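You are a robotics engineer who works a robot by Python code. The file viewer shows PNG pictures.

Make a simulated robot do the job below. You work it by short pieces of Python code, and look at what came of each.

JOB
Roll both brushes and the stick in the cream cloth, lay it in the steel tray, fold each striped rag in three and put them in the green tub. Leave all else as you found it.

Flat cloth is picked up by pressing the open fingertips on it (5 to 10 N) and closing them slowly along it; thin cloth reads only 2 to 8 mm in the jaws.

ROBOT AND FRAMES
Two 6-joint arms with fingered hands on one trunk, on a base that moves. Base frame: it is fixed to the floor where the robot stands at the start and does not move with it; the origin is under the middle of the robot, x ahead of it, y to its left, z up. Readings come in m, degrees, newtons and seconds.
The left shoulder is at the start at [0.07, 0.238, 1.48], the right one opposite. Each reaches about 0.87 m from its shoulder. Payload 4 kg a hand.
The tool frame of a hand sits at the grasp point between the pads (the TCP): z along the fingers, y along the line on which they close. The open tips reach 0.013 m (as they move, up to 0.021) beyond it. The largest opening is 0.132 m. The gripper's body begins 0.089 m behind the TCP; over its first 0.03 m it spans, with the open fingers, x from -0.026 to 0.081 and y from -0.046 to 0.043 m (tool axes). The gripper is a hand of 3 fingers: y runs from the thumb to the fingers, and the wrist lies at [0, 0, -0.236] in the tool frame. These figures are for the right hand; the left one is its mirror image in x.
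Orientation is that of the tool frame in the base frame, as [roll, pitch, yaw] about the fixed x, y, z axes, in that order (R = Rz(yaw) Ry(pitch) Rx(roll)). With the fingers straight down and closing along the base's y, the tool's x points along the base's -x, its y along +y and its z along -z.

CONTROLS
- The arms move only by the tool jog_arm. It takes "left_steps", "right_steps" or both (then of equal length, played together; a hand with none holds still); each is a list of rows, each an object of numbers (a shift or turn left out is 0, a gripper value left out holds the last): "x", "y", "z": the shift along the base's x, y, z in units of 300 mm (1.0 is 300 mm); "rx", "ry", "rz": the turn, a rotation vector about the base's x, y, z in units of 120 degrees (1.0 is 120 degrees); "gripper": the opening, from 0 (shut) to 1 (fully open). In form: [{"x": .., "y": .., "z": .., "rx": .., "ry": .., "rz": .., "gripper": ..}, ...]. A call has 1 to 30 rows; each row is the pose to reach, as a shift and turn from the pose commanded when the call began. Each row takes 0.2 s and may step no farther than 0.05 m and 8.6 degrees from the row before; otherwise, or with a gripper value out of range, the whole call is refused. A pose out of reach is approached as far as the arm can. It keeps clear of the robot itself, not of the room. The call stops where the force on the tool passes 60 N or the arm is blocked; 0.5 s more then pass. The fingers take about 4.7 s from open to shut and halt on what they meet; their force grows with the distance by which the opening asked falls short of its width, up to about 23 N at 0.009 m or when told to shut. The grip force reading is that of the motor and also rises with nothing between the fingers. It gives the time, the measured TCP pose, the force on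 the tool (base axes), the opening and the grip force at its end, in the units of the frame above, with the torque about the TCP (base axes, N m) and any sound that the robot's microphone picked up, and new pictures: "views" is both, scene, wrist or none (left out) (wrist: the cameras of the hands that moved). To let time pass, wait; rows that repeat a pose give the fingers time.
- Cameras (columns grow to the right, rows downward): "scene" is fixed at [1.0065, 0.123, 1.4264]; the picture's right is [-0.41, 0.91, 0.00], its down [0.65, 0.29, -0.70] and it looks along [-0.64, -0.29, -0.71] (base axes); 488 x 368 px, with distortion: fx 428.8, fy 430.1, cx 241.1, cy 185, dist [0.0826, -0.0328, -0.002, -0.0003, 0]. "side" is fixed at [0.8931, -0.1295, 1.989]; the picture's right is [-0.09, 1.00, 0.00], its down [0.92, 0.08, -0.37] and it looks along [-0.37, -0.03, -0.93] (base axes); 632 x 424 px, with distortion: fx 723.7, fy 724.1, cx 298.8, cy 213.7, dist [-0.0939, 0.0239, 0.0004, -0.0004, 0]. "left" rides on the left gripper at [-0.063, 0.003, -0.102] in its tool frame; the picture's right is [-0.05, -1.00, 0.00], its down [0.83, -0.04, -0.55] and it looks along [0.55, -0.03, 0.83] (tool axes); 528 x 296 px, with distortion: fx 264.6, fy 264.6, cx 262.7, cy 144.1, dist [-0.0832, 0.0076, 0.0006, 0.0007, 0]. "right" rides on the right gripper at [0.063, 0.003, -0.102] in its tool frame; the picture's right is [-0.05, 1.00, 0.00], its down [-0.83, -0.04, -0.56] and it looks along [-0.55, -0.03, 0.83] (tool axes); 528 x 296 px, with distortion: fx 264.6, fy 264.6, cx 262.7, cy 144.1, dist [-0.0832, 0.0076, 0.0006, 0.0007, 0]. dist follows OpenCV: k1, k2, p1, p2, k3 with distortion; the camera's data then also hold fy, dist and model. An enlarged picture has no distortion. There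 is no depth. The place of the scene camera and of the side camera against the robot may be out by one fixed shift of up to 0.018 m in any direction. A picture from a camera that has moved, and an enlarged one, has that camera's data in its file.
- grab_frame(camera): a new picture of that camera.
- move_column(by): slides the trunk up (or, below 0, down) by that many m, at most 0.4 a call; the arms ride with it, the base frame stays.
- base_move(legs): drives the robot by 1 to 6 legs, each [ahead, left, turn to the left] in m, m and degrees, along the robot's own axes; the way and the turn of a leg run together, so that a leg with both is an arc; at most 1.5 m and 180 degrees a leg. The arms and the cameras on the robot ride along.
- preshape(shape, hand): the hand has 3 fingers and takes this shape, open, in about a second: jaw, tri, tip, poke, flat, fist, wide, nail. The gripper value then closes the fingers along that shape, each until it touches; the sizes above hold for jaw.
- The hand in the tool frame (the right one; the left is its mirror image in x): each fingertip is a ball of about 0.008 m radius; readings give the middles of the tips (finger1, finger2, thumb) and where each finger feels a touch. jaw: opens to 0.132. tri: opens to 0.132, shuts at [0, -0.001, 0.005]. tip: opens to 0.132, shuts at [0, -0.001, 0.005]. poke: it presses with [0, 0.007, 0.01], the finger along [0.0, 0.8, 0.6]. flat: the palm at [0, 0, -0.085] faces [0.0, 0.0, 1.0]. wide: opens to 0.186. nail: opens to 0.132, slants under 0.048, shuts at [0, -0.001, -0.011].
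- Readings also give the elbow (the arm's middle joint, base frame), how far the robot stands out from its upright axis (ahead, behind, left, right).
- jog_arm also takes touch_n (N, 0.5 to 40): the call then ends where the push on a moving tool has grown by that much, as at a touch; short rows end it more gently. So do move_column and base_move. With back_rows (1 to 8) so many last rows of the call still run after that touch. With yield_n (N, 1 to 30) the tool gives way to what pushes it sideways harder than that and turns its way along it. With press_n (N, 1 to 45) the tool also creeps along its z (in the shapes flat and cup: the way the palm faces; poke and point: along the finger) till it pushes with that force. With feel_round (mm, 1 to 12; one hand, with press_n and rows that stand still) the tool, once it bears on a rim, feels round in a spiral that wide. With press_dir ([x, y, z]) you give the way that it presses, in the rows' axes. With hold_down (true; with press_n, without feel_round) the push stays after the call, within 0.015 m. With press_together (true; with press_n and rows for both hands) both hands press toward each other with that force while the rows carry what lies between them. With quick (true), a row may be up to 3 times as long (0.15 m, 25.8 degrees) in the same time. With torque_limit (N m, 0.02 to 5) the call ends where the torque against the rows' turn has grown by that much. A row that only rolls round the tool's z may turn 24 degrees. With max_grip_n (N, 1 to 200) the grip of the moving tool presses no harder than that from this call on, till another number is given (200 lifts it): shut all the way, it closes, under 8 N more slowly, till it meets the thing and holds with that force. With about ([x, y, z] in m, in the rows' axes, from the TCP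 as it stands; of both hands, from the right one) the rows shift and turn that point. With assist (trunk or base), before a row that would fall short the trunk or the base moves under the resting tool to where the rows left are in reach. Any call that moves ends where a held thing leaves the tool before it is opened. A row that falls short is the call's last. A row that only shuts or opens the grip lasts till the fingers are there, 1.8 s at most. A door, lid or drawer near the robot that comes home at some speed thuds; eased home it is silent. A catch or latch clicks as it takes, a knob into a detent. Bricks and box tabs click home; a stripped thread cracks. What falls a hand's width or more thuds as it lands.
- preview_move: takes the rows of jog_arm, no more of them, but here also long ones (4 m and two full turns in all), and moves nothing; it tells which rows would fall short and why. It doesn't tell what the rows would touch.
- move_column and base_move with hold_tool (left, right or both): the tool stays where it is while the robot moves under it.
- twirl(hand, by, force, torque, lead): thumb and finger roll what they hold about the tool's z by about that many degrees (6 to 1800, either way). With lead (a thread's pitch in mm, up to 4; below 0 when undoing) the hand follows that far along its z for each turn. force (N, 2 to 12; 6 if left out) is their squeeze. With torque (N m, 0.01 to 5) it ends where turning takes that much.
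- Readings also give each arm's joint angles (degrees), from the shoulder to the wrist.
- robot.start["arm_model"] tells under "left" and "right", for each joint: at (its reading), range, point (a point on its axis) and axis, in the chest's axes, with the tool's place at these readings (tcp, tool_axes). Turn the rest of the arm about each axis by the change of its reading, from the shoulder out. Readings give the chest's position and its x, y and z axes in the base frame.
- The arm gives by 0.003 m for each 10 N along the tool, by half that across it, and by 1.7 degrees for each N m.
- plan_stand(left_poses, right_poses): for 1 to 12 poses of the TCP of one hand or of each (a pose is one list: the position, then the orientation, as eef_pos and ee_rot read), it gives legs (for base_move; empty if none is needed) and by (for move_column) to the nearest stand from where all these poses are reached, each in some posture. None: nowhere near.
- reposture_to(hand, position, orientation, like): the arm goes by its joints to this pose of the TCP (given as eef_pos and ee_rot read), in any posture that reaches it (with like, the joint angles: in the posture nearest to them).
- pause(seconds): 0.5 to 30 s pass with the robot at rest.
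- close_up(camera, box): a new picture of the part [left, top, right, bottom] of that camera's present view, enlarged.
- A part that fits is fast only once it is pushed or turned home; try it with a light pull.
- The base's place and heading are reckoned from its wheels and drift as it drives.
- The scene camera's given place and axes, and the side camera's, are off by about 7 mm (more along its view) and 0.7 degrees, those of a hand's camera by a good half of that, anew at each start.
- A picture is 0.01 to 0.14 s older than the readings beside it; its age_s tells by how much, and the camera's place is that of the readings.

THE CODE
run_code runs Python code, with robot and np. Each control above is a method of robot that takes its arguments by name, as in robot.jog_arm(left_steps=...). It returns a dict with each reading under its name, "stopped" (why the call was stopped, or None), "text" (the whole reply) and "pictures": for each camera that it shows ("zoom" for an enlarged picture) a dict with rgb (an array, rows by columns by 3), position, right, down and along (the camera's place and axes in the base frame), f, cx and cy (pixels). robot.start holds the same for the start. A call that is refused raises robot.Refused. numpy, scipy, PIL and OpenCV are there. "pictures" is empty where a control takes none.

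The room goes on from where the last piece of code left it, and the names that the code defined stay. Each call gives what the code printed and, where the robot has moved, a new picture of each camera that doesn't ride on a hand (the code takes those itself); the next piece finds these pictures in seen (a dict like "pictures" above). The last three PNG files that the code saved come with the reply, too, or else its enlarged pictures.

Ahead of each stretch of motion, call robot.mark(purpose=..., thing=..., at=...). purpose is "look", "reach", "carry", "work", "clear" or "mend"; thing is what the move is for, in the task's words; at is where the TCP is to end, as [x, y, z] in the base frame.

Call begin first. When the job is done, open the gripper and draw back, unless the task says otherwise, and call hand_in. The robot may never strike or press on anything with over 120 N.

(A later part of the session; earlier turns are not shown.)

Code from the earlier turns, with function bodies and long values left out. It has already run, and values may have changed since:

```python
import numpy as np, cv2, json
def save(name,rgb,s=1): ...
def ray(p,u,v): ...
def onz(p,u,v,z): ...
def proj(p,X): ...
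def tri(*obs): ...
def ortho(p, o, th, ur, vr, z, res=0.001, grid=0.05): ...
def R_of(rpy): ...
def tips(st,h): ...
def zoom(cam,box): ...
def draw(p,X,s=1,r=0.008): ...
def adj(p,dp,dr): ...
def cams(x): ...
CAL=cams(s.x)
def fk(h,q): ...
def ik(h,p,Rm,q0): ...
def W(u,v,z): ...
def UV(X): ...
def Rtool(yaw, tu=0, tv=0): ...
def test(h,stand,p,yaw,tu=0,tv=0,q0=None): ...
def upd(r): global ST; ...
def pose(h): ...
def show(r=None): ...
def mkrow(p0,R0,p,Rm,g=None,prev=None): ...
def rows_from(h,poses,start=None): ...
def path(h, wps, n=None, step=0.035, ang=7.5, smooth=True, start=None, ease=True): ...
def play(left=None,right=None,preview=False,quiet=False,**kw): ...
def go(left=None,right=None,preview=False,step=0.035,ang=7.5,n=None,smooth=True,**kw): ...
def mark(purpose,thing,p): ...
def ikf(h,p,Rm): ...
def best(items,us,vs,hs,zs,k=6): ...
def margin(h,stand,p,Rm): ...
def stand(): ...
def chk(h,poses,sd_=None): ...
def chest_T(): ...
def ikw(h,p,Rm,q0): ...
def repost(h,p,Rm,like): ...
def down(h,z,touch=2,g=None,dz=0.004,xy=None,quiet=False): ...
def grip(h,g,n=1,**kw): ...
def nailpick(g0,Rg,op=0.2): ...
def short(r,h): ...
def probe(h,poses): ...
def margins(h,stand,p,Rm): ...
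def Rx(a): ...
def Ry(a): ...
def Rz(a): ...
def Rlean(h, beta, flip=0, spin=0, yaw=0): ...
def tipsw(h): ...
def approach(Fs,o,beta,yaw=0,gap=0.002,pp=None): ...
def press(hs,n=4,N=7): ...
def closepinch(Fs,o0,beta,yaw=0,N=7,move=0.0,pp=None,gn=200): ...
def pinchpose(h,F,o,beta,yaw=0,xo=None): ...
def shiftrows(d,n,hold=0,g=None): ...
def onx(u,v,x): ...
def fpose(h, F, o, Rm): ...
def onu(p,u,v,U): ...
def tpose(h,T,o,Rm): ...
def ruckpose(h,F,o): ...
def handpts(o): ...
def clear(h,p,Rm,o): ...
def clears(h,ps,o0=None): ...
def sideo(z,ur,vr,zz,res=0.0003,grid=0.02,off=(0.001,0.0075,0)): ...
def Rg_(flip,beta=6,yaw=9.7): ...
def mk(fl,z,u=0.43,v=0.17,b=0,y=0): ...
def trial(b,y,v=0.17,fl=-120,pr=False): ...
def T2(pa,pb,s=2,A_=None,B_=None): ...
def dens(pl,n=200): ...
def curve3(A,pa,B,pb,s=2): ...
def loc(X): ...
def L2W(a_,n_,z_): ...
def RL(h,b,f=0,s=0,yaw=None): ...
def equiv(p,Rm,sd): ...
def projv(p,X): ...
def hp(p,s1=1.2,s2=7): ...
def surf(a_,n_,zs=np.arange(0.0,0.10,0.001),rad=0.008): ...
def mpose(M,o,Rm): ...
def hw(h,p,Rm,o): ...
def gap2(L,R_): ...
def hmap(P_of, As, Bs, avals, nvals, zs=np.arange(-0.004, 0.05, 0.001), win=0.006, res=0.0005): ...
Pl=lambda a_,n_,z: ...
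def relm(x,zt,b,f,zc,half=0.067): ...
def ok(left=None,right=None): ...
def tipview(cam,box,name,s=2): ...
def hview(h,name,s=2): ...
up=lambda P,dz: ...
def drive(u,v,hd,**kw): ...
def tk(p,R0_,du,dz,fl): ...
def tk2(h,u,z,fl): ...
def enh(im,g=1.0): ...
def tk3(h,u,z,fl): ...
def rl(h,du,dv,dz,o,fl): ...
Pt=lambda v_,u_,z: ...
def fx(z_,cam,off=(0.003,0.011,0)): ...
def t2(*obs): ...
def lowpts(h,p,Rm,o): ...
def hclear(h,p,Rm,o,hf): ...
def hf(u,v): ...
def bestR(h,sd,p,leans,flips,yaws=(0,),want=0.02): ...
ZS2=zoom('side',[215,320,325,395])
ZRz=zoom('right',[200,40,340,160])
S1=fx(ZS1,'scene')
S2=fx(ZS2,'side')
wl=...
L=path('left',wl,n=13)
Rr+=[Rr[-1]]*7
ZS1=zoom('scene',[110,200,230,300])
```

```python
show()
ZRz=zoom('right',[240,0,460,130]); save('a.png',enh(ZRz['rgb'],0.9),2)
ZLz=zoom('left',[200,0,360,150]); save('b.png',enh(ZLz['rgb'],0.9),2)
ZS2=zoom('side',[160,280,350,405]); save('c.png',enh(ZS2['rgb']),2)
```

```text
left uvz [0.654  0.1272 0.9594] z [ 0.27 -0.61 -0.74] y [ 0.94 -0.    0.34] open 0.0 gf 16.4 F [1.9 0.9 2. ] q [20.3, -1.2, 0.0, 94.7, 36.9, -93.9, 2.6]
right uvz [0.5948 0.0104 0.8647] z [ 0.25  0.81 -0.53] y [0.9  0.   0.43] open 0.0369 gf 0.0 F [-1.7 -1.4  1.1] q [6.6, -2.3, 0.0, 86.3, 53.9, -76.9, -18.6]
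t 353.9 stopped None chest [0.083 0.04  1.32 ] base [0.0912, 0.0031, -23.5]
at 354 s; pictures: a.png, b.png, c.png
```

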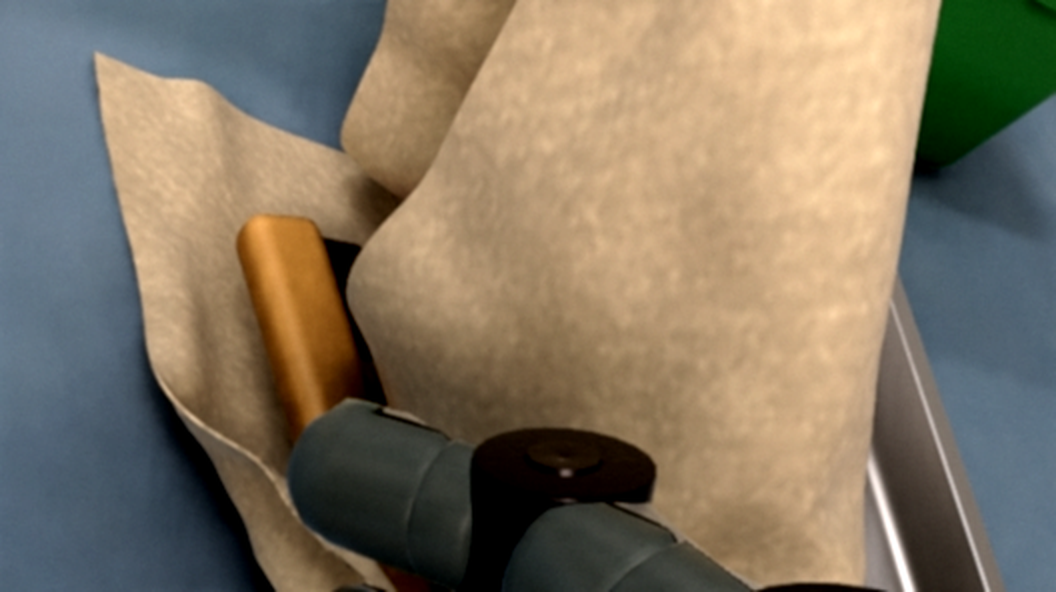

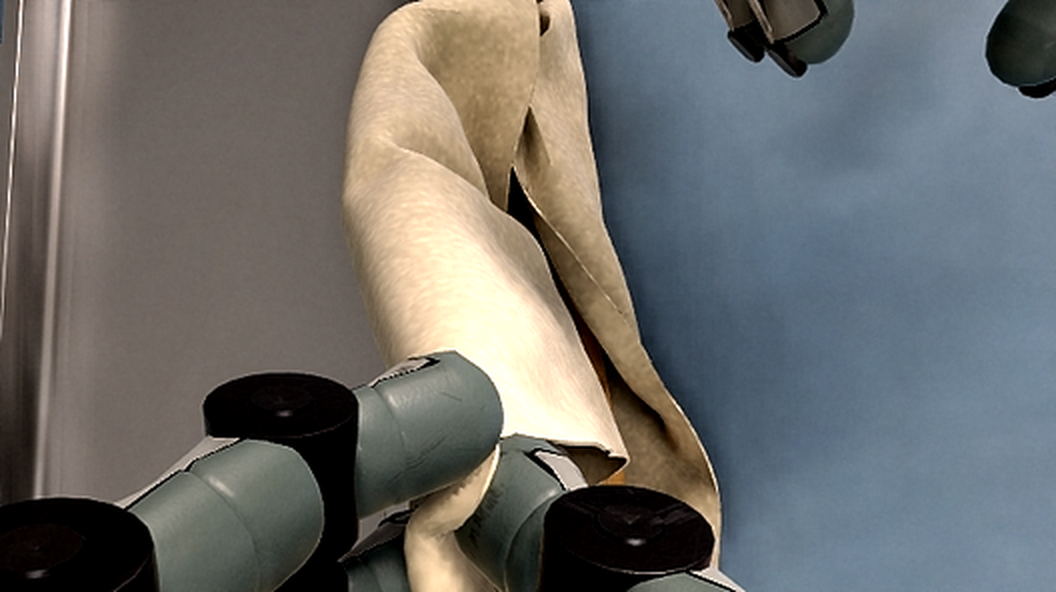

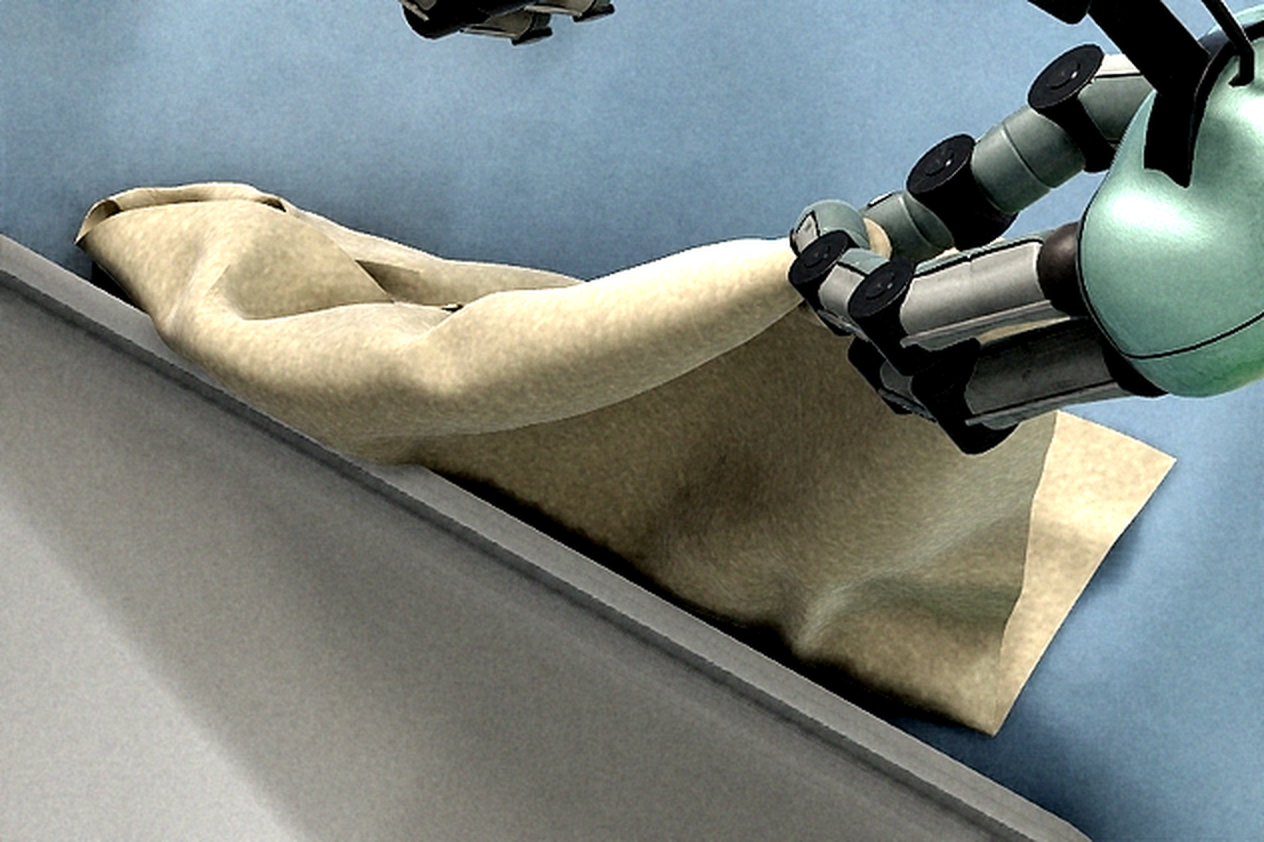

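```python
ZLa=adj(ZLz,*CAL['left'])
print('knee',t2((ZRz,352,270),(ZLa,626,462)))
print(curve3(ZRz,[(520,0),(470,90),(420,185),(380,230),(352,270)],ZLa,[(500,437),(560,441),(605,446),(626,460),(605,477)]).round(4))
print(curve3(ZRz,[(350,300),(365,345),(385,400)],ZLa,[(626,460),(600,385),(570,310),(545,250),(510,215)]).round(4))
print('stick end',UV(onz(ZRz,277/2,218/2,0.801)).round(4), 'stick mid',UV(onz(ZRz,325/2,410/2,0.803)).round(4))
print('flap corner',UV(onz(ZRz,96/2,52/2,0.781)).round(4))
for sd in [stand(),(0.085,0.08,0,1.32),(0.085,0.10,0,1.32)]:
    print(sd,[bestR('right',sd,(0.65,0.085,0.825),range(25,75,5),[f]) for f in (-25,-35,-45,-55)],chk('left',[(np.array([0.70,0.13,0.93]),Rlean('left',38,-20))],sd))
```

```text
knee (array([0.6523, 0.0956, 0.8348]), array([0.0006, 0.0006]))
[[0.6475 0.1027 0.8844 0.    ]
 [0.6493 0.1003 0.871  0.    ]
 [0.6516 0.0973 0.8548 0.    ]
 [0.6513 0.0967 0.8442 0.0001]
 [0.6521 0.0952 0.8351 0.0007]]
[[0.6538 0.0933 0.8303 0.    ]
 [0.6569 0.0851 0.829  0.    ]
 [0.6608 0.0751 0.8279 0.0001]]
stick end [0.6593 0.1381 0.801 ] stick mid [0.6653 0.0891 0.803 ]
flap corner [0.6252 0.1941 0.781 ]
(np.float64(0.0834842662399316), np.float64(0.04022558005026425), 0.0, np.float64(1.3199)) [(0.019, 60, -25, 0), (0.02, 65, -35, 0), (0.02, 65, -45, 0), (0.02, 65, -55, 0)] (0.08, 'abd', 0)
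(0.085, 0.08, 0, 1.32) [(0.02, 55, -25, 0), (0.02, 55, -35, 0), (0.02, 55, -45, 0), (0.02, 55, -55, 0)] (0.041, 'abd', 0)
(0.085, 0.1, 0, 1.32) [(0.02, 50, -25, 0), (0.02, 50, -35, 0), (0.02, 50, -45, 0), (0.02, 50, -55, 0)] (0.023, 'abd', 0)
at 354 s; pictures: none, as the robot has not moved
```

```python
pL,RLq=pose('left'); pR,RRq=pose('right')
Rm=Rlean('right',64,-40); o=0.036
mark('mend','cream cloth (take its right corner)',(0.665,0.08,0.825))
p0=tpose('right',(0.622,0.072,0.820),o,Rm)
Rr=path('right',[(p0,Rm,o/0.132)],n=5,ease=False)
seq=[((0.633,0.078,0.816),0.036),((0.643,0.081,0.8145),0.036),((0.650,0.082,0.814),0.036),((0.653,0.082,0.814),0.036)]
Rr+=[(tpose('right',T,oo,Rm),Rm,oo/0.132) for T,oo in seq]
seq=[((0.655,0.082,0.8145),0.033),((0.656,0.082,0.815),0.028),((0.657,0.082,0.815),0.022),((0.657,0.082,0.816),0.017),((0.657,0.082,0.816),0.011),((0.657,0.082,0.817),0.006),((0.657,0.082,0.818),0.001)]
Rr+=[(tpose('right',T,oo,Rm),Rm,0.0) for T,oo in seq]
Rr+=[Rr[-1]]*2
L=[(pL,RLq,0)]*3+path('left',[(np.array([0.69,0.127,0.948]),RLq,0),(np.array([0.718,0.127,0.922]),RLq,0)],n=7)
L+=[L[-1]]*(len(Rr)-len(L))
def hf(u,v):
    z=np.full_like(u,0.781)
    z=np.where((u>0.668)&(u<0.712)&(v<0.145)&(v>-0.04),0.80,z)
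    z=np.where((abs(u-(0.659+(0.138-v)*0.125))<0.009)&(v<0.138)&(v>-0.03),0.803,z)
    z=np.where((u>0.723)&(u<0.735),0.807,z); return z
print([round(hclear('right',p,R_,oo,hf)*1000) for (p,R_,g),oo in zip(Rr,[0.036]*9+[s_[1] for s_ in seq]+[0,0])])
print(chk('left',L),chk('right',Rr))
if ok(L,Rr):
    r=play(left=L,right=Rr,max_grip_n=16)
ZR=hview('right','b.png'); ZL=hview('left','c.png')
```

```text
[53, 47, 40, 34, 27, 23, 22, 3, 3, 4, 4, 4, 5, 5, 6, 7, 5, 5]
(0.061, 'abd', 0) (0.014, 'far', 11)
left uvz [0.7186 0.1275 0.9213] z [ 0.27 -0.61 -0.74] y [0.94 0.   0.34] open 0.0 gf 16.3 F [1.6 0.5 2.1] q [30.2, -0.9, 0.0, 72.5, 37.2, -84.0, -4.5]
right uvz [0.6633 0.0782 0.8253] z [ 0.28  0.9  -0.34] y [0.77 0.   0.64] open 0.0 gf 8.9 F [-1.8 -2.   1.1] q [24.0, -6.4, 0.0, 46.2, 70.9, -63.2, -55.8]
t 358.3 stopped None chest [0.084 0.04  1.32 ] base [0.0912, 0.0031, -23.5]
  | left joints allow a turn about the tool's z of: [160.0, -170.0]
  | right joints allow a turn about the tool's z of: [220.0, -110.0]
at 358 s; pictures: scene, side, b.png, c.png
```

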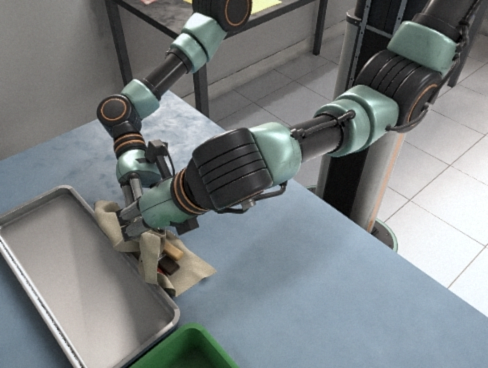

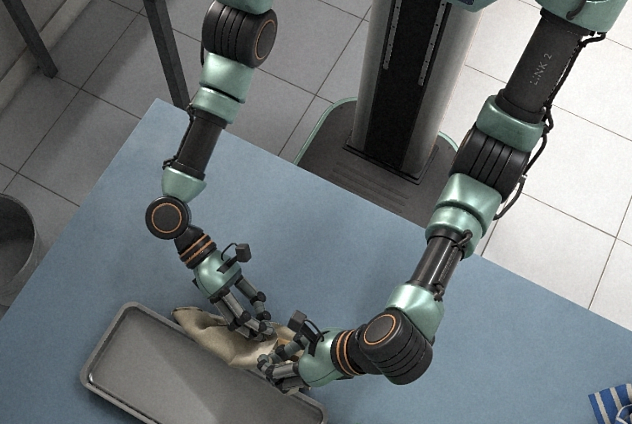

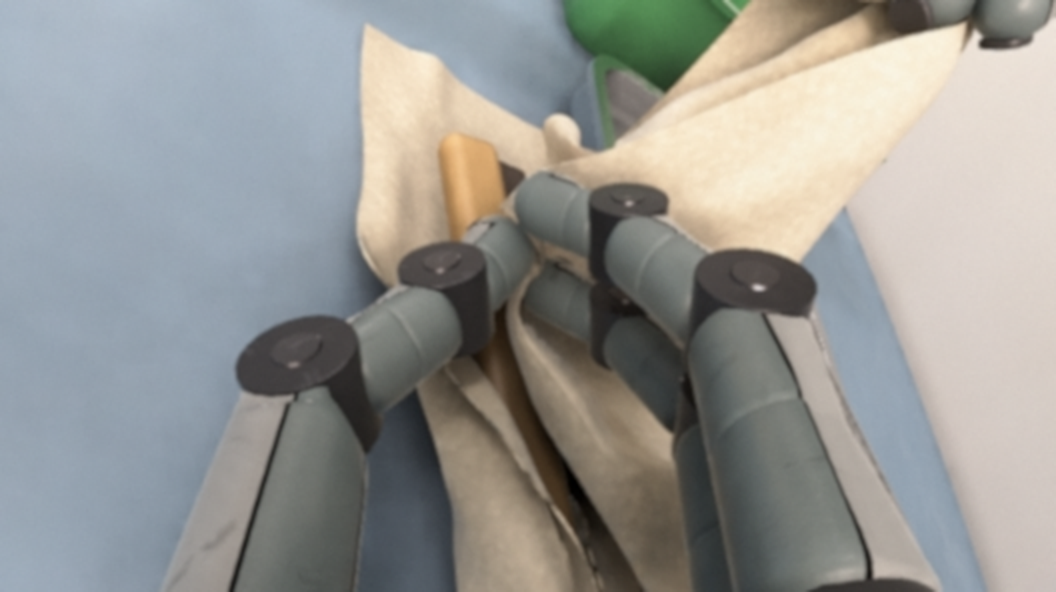

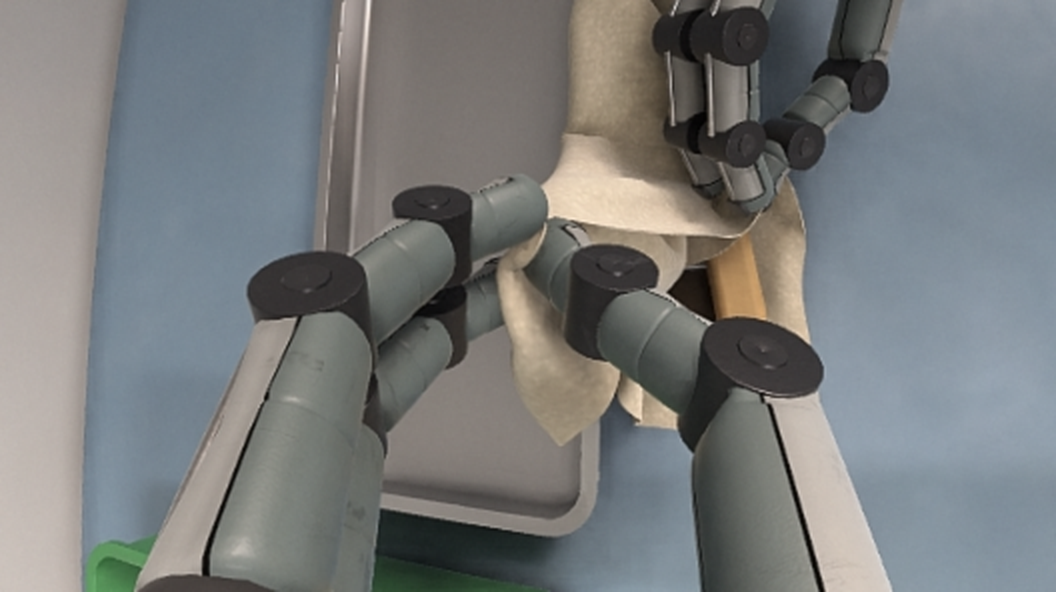

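```python
pL,RLq=pose('left'); pR,RRq=pose('right')
mark('mend','cream cloth (open it out)',(0.775,-0.045,0.95))
wr=[(pR+[0.0,-0.004,0.02],RRq,0),(np.array([0.70,0.015,0.905]),Rlean('right',55,-38),0),(np.array([0.775,-0.043,0.945]),Rlean('right',38,-35),0)]
wl=[(pL+[0.003,0,0.004],RLq,0),(np.array([0.735,0.112,0.94]),Rlean('left',40,-27),0),(np.array([0.775,0.082,0.945]),Rlean('left',40,-35),0)]
Rr=[(pR,RRq,0)]+path('right',wr,n=11); L=[(pL,RLq,0)]+path('left',wl,n=11)
print([round(float(np.linalg.norm(a[0]-b[0])),3) for a,b in zip(L,Rr)],[round(float(gap2(a,b)),3) for a,b in zip(L,Rr)])
print(chk('left',L),chk('right',Rr))
if min(gap2(a,b) for a,b in zip(L,Rr))>0.01 and ok(L,Rr):
    r=play(left=L,right=Rr)
ZS2=zoom('side',[140,260,350,400]); save('a.png',enh(ZS2['rgb']),2)
ZR=hview('right','b.png'); ZL=hview('left','c.png')
```

```text
[0.121, 0.117, 0.111, 0.107, 0.106, 0.106, 0.107, 0.109, 0.112, 0.116, 0.121, 0.125] [0.07, 0.067, 0.064, 0.063, 0.063, 0.064, 0.067, 0.068, 0.069, 0.073, 0.077, 0.081]
(0.058, 'abd', 11) (0.018, 'far', 0)
left uvz [0.7751 0.0815 0.9455] z [ 0.44 -0.65 -0.63] y [ 0.82 -0.    0.57] open 0.0 gf 15.7 F [1.9 0.7 2.5] q [33.8, -5.4, 0.0, 65.8, 37.7, -69.5, -15.6]
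right uvz [ 0.7755 -0.0438  0.945 ] z [ 0.45  0.62 -0.64] y [ 0.82 -0.    0.57] open 0.0 gf 16.1 F [-1.3 -0.6  0.1] q [32.7, -0.8, 0.0, 68.6, 39.9, -71.0, -14.8]
t 361.2 stopped None chest [0.085 0.04  1.32 ] base [0.0912, 0.0031, -23.5]
  | left joints allow a turn about the tool's z of: [150.0, -180.0]
  | right joints allow a turn about the tool's z of: [180.0, -150.0]
at 362 s; pictures: scene, side, a.png, b.png, c.png
```

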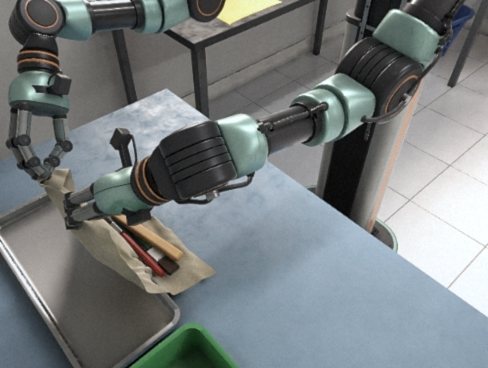

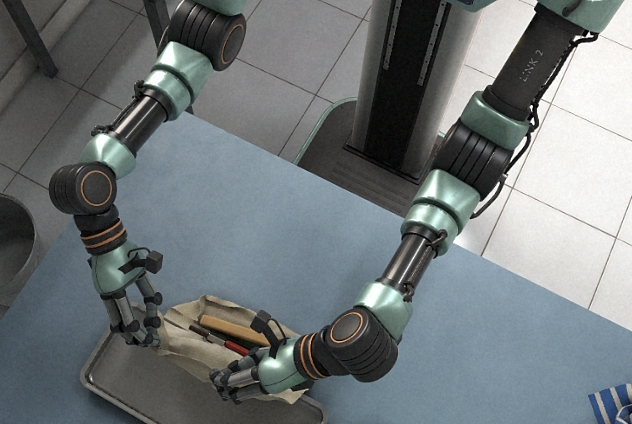

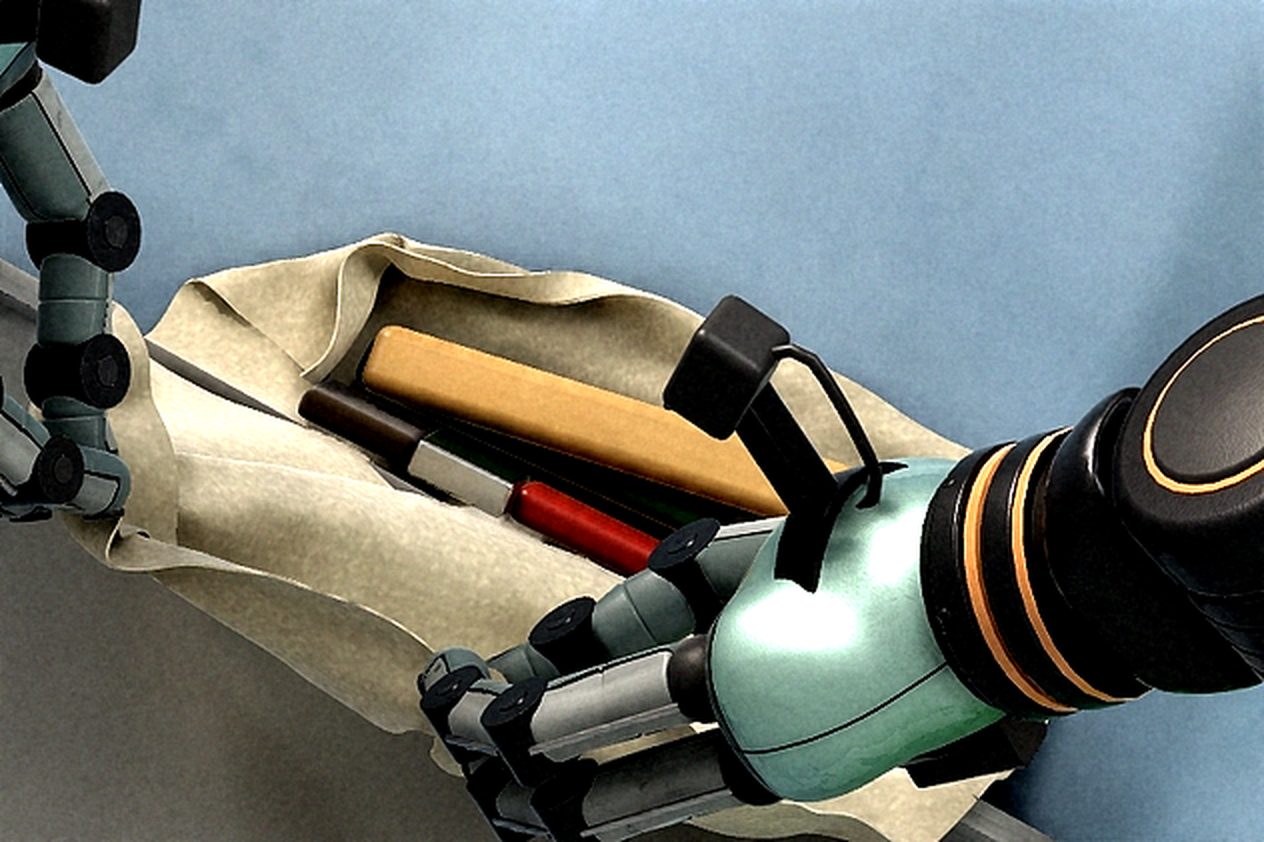

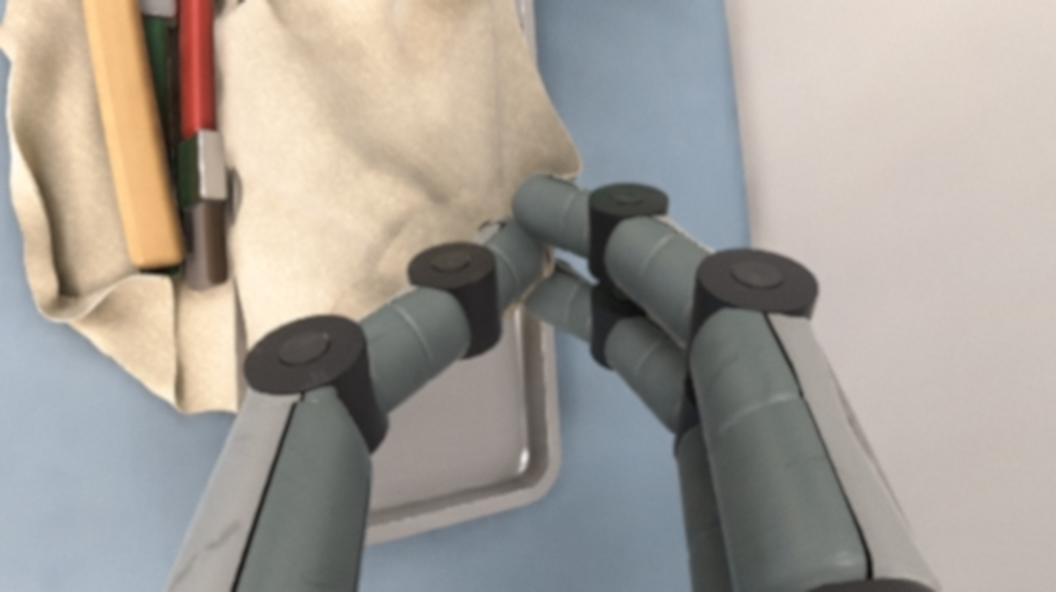

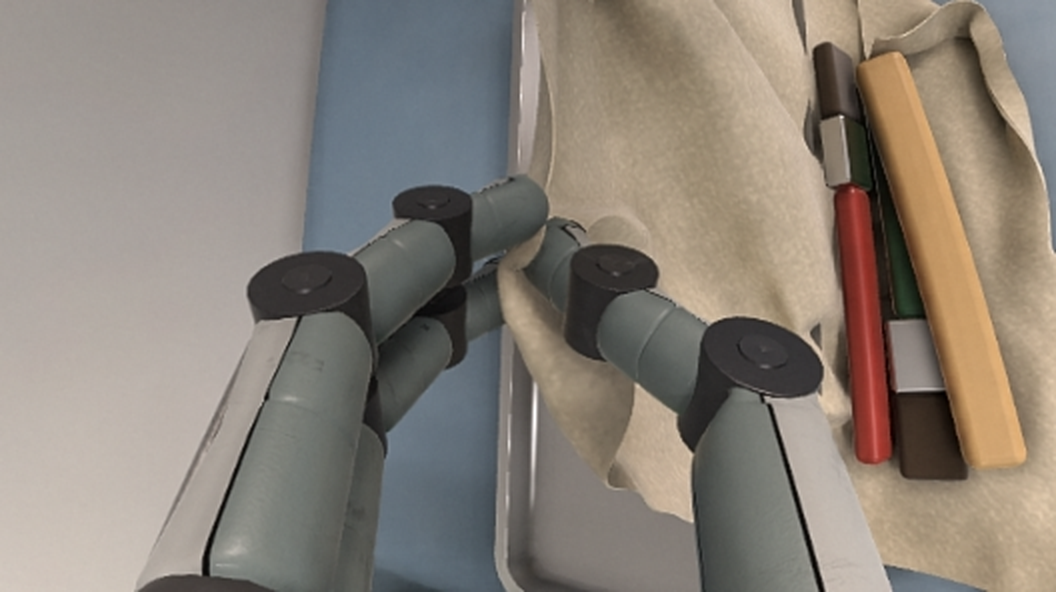

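```python
pL,RLq=pose('left'); pR,RRq=pose('right')
print([bestR(h,stand(),(0.86,v_,0.865),range(20,60,5),range(-60,-20,5)) for h,v_ in (('left',0.085),('right',-0.042))])
mark('mend','cream cloth (lay it open)',(0.858,0.085,0.865))
RaL=Rlean('left',38,-52); RaR=Rlean('right',32,-52)
L=path('left',[(np.array([0.83,0.084,0.91]),Rlean('left',39,-45),0),(np.array([0.858,0.085,0.865]),RaL,0)],n=7)
Rr=path('right',[(np.array([0.83,-0.043,0.91]),Rlean('right',35,-45),0),(np.array([0.858,-0.042,0.865]),RaR,0)],n=7)
g=0.036/0.132
L+=[(L[-1][0],RaL,g)]*4; Rr+=[(Rr[-1][0],RaR,g)]*4
L+=path('left',[(np.array([0.85,0.10,0.905]),RaL,g),(np.array([0.74,0.135,0.91]),Rlean('left',36,-38),g),(np.array([0.64,0.14,0.885]),Rlean('left',36,-25),g)],n=13,start=L[-1][:2])
Rr+=path('right',[(np.array([0.85,-0.055,0.905]),RaR,g),(np.array([0.74,-0.055,0.91]),Rlean('right',36,-35),g),(np.array([0.64,-0.04,0.885]),Rlean('right',36,-18),g)],n=13,start=Rr[-1][:2])
def hf(u,v):
    z=np.full_like(u,0.781); z=np.where((u>0.64)&(u<0.885),0.807,z); return z
print([round(hclear('left',p,R_,0.03,hf)*1000) for p,R_,g_ in L])
print(chk('left',L),chk('right',Rr),len(L))
if ok(L,Rr):
    r=play(left=L,right=Rr)
ZS2=zoom('side',[130,250,370,410]); save('a.png',enh(ZS2['rgb']),2)
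ZR=hview('right','b.png'); ZL=hview('left','c.png')
```

```text
[(-0.001, 20, -55, 0), (0.005, 20, -55, 0)]
[105, 94, 82, 69, 52, 37, 26, 26, 26, 26, 26, 38, 55, 65, 69, 70, 72, 73, 73, 69, 65, 61, 60, 68]
(-0.027, 'far', 6) (-0.012, 'far', 6) 24
left hand would fall short: row 6, 7, 8, 9, 10, 11, 12 (row 6: the arm is stretched; short by 0.01 m and 1.0 degrees; another posture of the arm reaches the last pose; with assist the robot looks for a place from which the rows are in reach)
left fingertips at the last pose, as now bent (base frame): [[0.64, -0.139, 0.888], [0.655, -0.125, 0.876], [0.638, -0.127, 0.878]]
right fingertips at the la
at 362 s; pictures: scene, side, a.png, b.png, c.png
```

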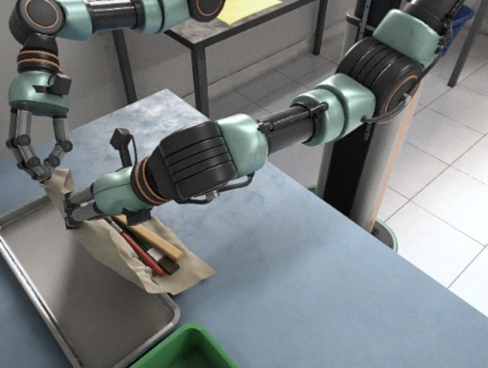

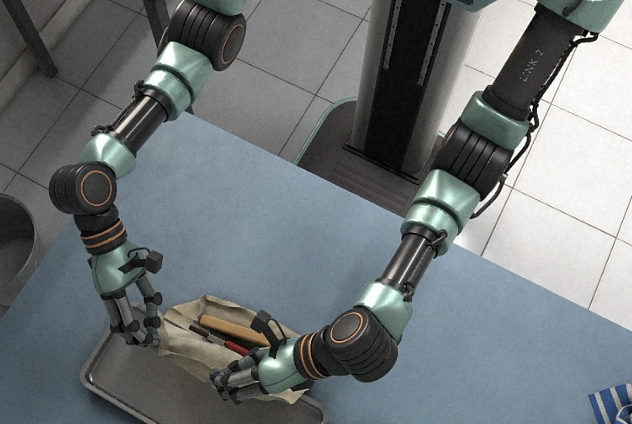

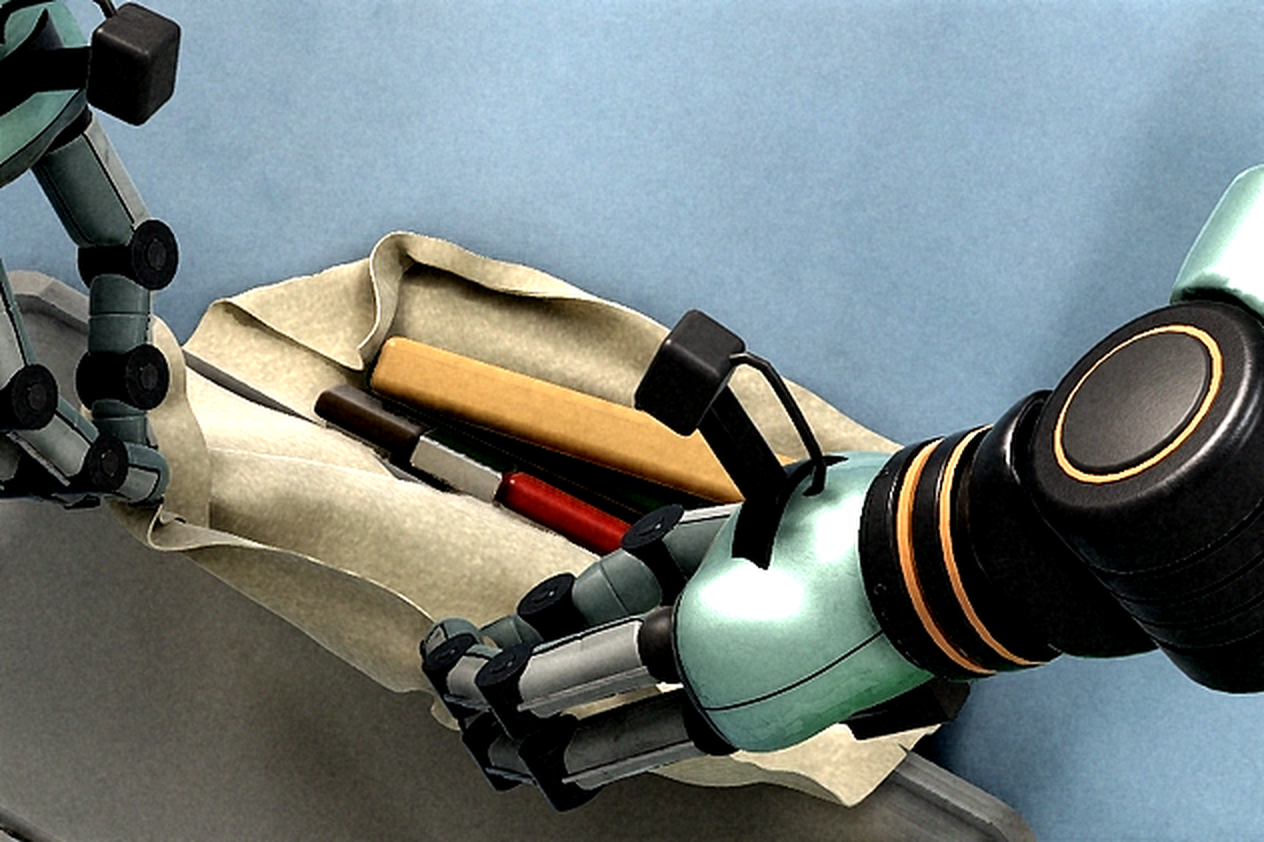

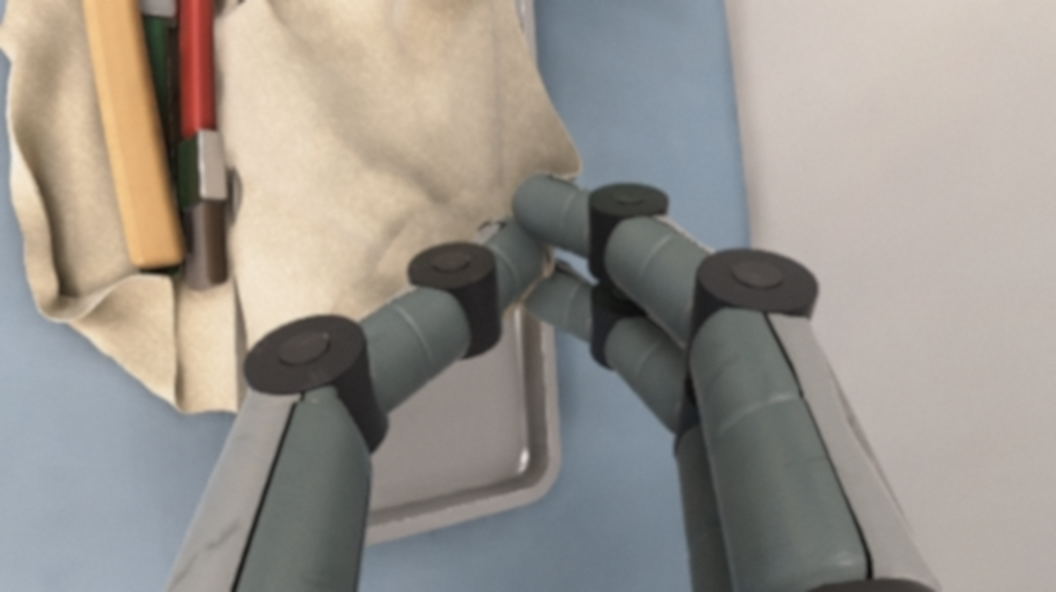

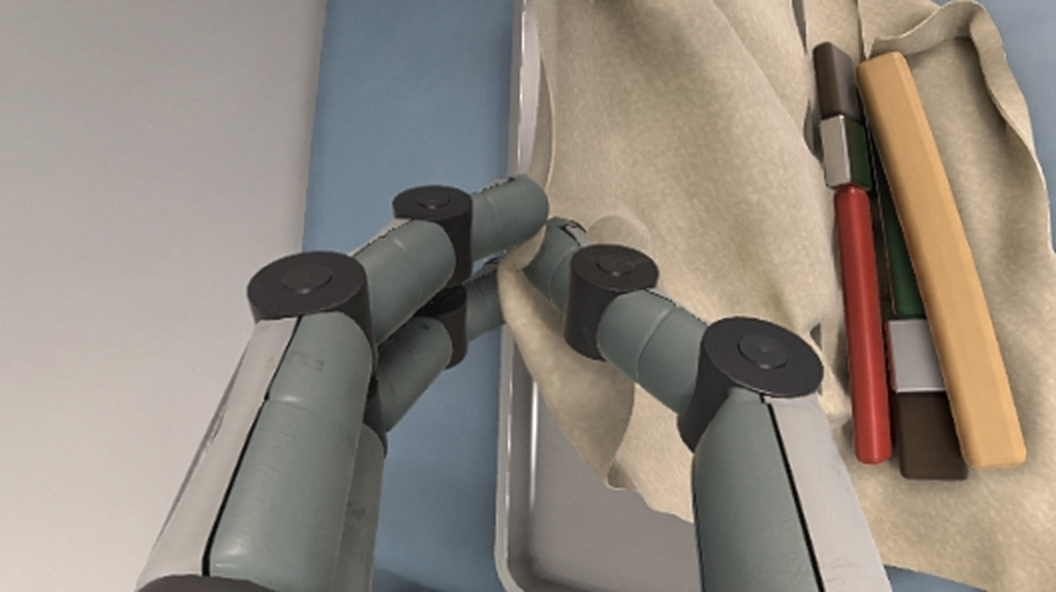

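```python
pL,RLq=pose('left'); pR,RRq=pose('right')
RaL=Rlean('left',33,-50); RaR=Rlean('right',30,-50)
L=path('left',[(np.array([0.85,0.085,0.92]),RaL,0)],n=5)
Rr=path('right',[(np.array([0.85,-0.042,0.92]),RaR,0)],n=5)
print(chk('left',L),chk('right',Rr))
assert ok(L,Rr)
r=play(left=L,right=Rr,quiet=True)
r=upd(robot.move_column(by=-0.06)); show(r)
pL,RLq=pose('left'); pR,RRq=pose('right')
g=0.036/0.132
L=path('left',[(np.array([0.868,0.085,0.853]),RaL,0)],n=2); Rr=path('right',[(np.array([0.868,-0.042,0.853]),RaR,0)],n=2)
L+=[(L[-1][0],RaL,g)]*4; Rr+=[(Rr[-1][0],RaR,g)]*4
L+=path('left',[(np.array([0.855,0.10,0.895]),RaL,g),(np.array([0.75,0.135,0.90]),Rlean('left',35,-35),g),(np.array([0.645,0.14,0.875]),Rlean('left',36,-22),g)],n=13,start=L[-1][:2])
Rr+=path('right',[(np.array([0.855,-0.055,0.895]),RaR,g),(np.array([0.75,-0.055,0.90]),Rlean('right',34,-32),g),(np.array([0.65,-0.03,0.875]),Rlean('right',37,-12),g)],n=13,start=Rr[-1][:2])
print([round(hclear('left',p,R_,0.03,hf)*1000) for p,R_,g_ in L])
print(chk('left',L),chk('right',Rr),len(L))
if ok(L,Rr):
    r=play(left=L,right=Rr)
ZS2=zoom('side',[130,264,370,424]); save('a.png',enh(ZS2['rgb']),2)
ZR=hview('right','b.png'); ZL=hview('left','c.png')
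```

```text
(0.016, 'far', 4) (0.024, 'far', 4)
left uvz [0.8497 0.0856 0.8602] z [ 0.64 -0.54 -0.54] y [ 0.64 -0.    0.77] open 0.0 gf 16.2 F [ 2.4 -0.2  2.2] q [41.4, -6.7, 0.0, 44.6, 39.6, -43.8, -32.2]
right uvz [ 0.8494 -0.0415  0.8603] z [ 0.66  0.5  -0.56] y [0.64 0.   0.76] open 0.0 gf 15.8 F [-1.3  0.2 -0.2] q [38.9, -3.8, 0.0, 50.0, 37.8, -46.0, -29.2]
t 364.6 stopped None chest [0.085 0.04  1.26 ] base [0.0912, 0.0031, -23.5]
[18, 15, 15, 15, 15, 15, 27, 43, 55, 59, 61, 63, 64, 63, 60, 56, 51, 51, 57]
(-0.004, 'far', 1) (0.005, 'far', 1) 19
left uvz [0.6451 0.1403 0.8744] z [ 0.31 -0.59 -0.75] y [0.93 0.   0.38] open 0.0372 gf 0.0 F [2.  0.3 2.1] q [16.0, -0.1, 0.0, 96.5, 35.8, -90.1, 0.1]
right uvz [ 0.6502 -0.0296  0.8748] z [ 0.17  0.6  -0.78] y [ 0.98 -0.    0.21] open 0.0375 gf 0.1 F [-1.  -1.1  0.9] q [22.7, -3.9, 0.0, 88.1, 33.2, -96.7, 5.6]
t 369.6 stopped None chest [0.084 0.04  1.26 ] base [0.0912, 0.0031, -23.5]
  | left joints allow a turn about the tool's z of: [170.0, -170.0]
  | right joints allow a turn about the tool's z of: [160.0, -170.0]
at 370 s; pictures: scene, side, a.png, b.png, c.png
```

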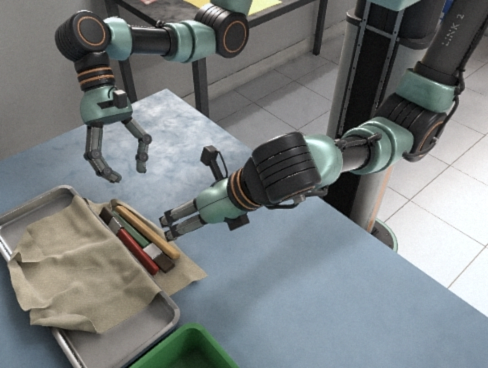

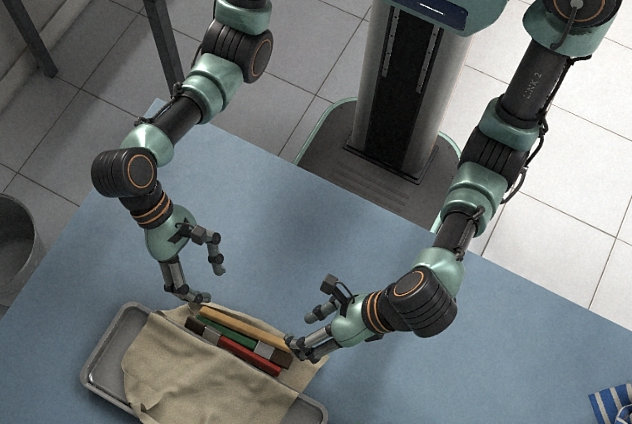

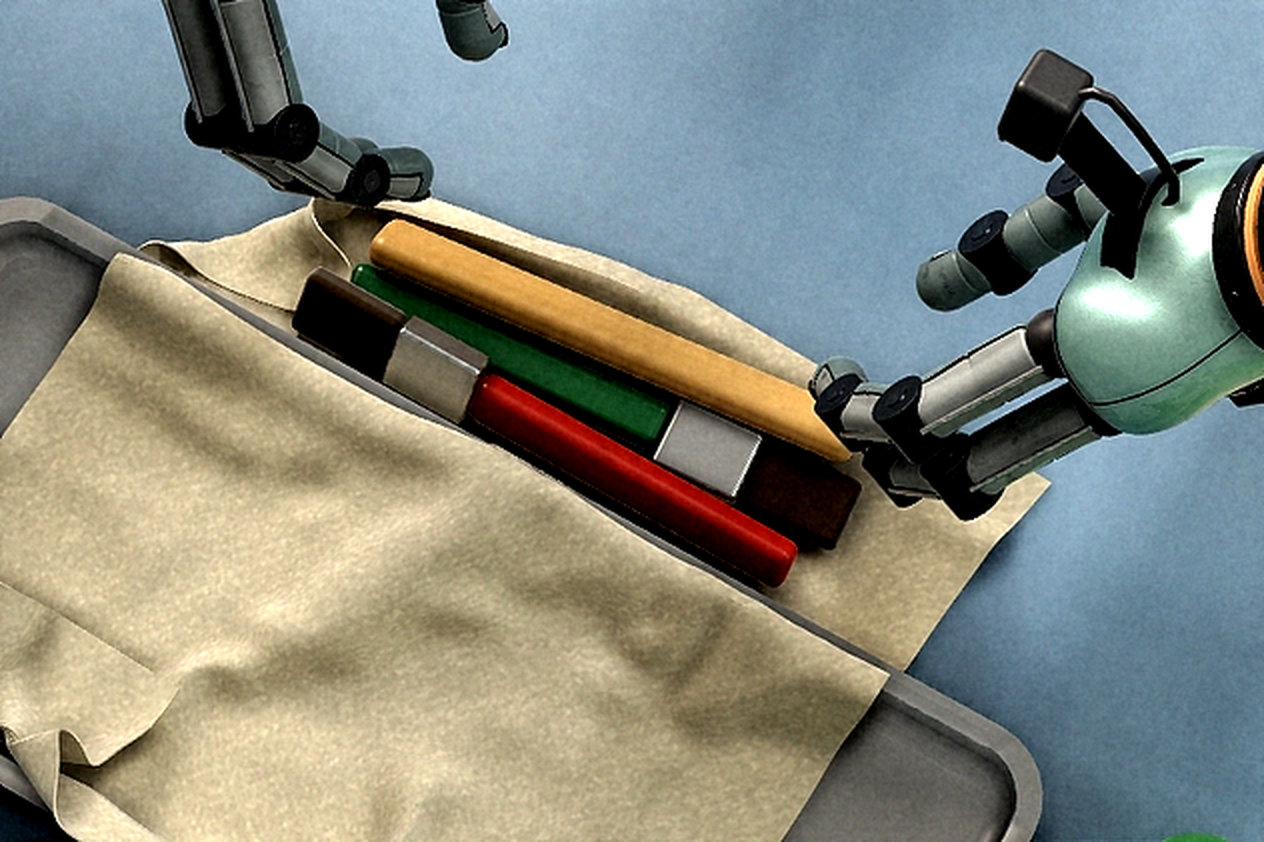

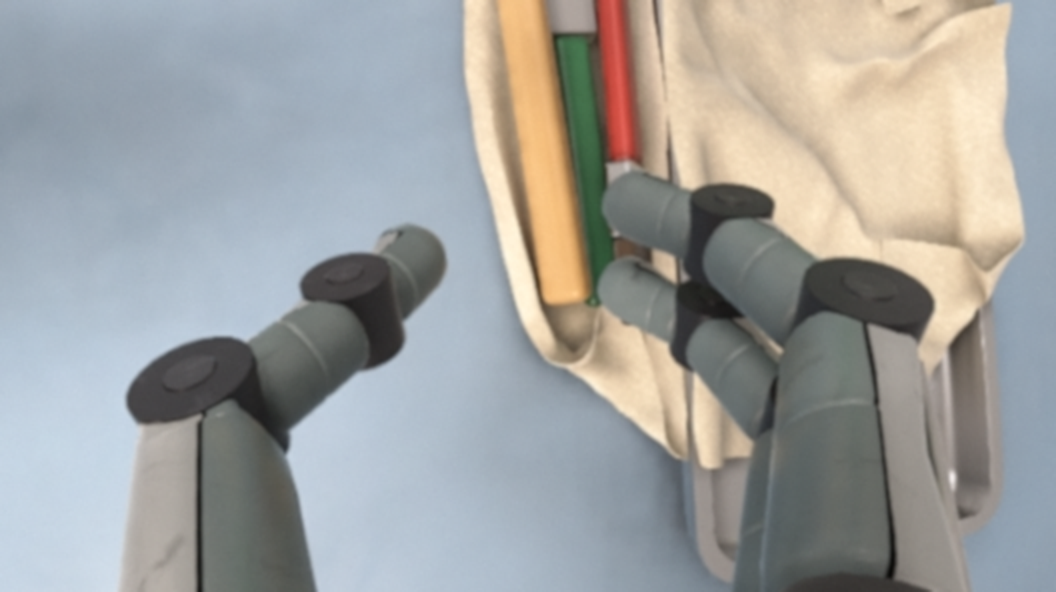

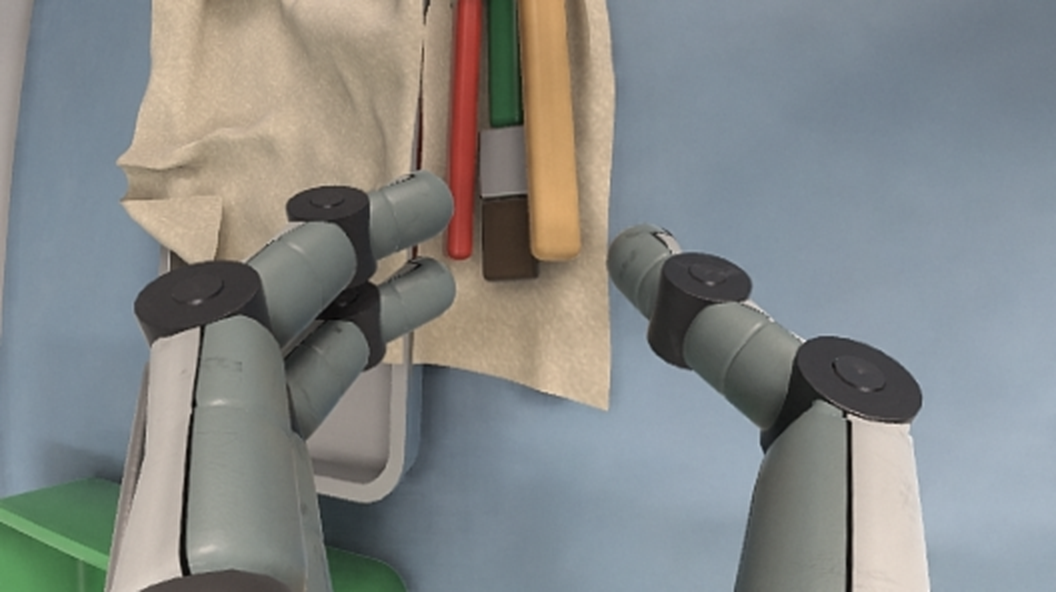

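```python
ZS1=zoom('scene',[90,185,215,295]); save('a.png',enh(ZS1['rgb']),2)
ZRz=zoom('right',[200,40,380,240]); save('b.png',enh(ZRz['rgb'],0.9),2)
ZS2=zoom('side',[160,285,270,358]); save('c.png',enh(ZS2['rgb']),2)
```

```text
at 370 s; pictures: a.png, b.png, c.png
```

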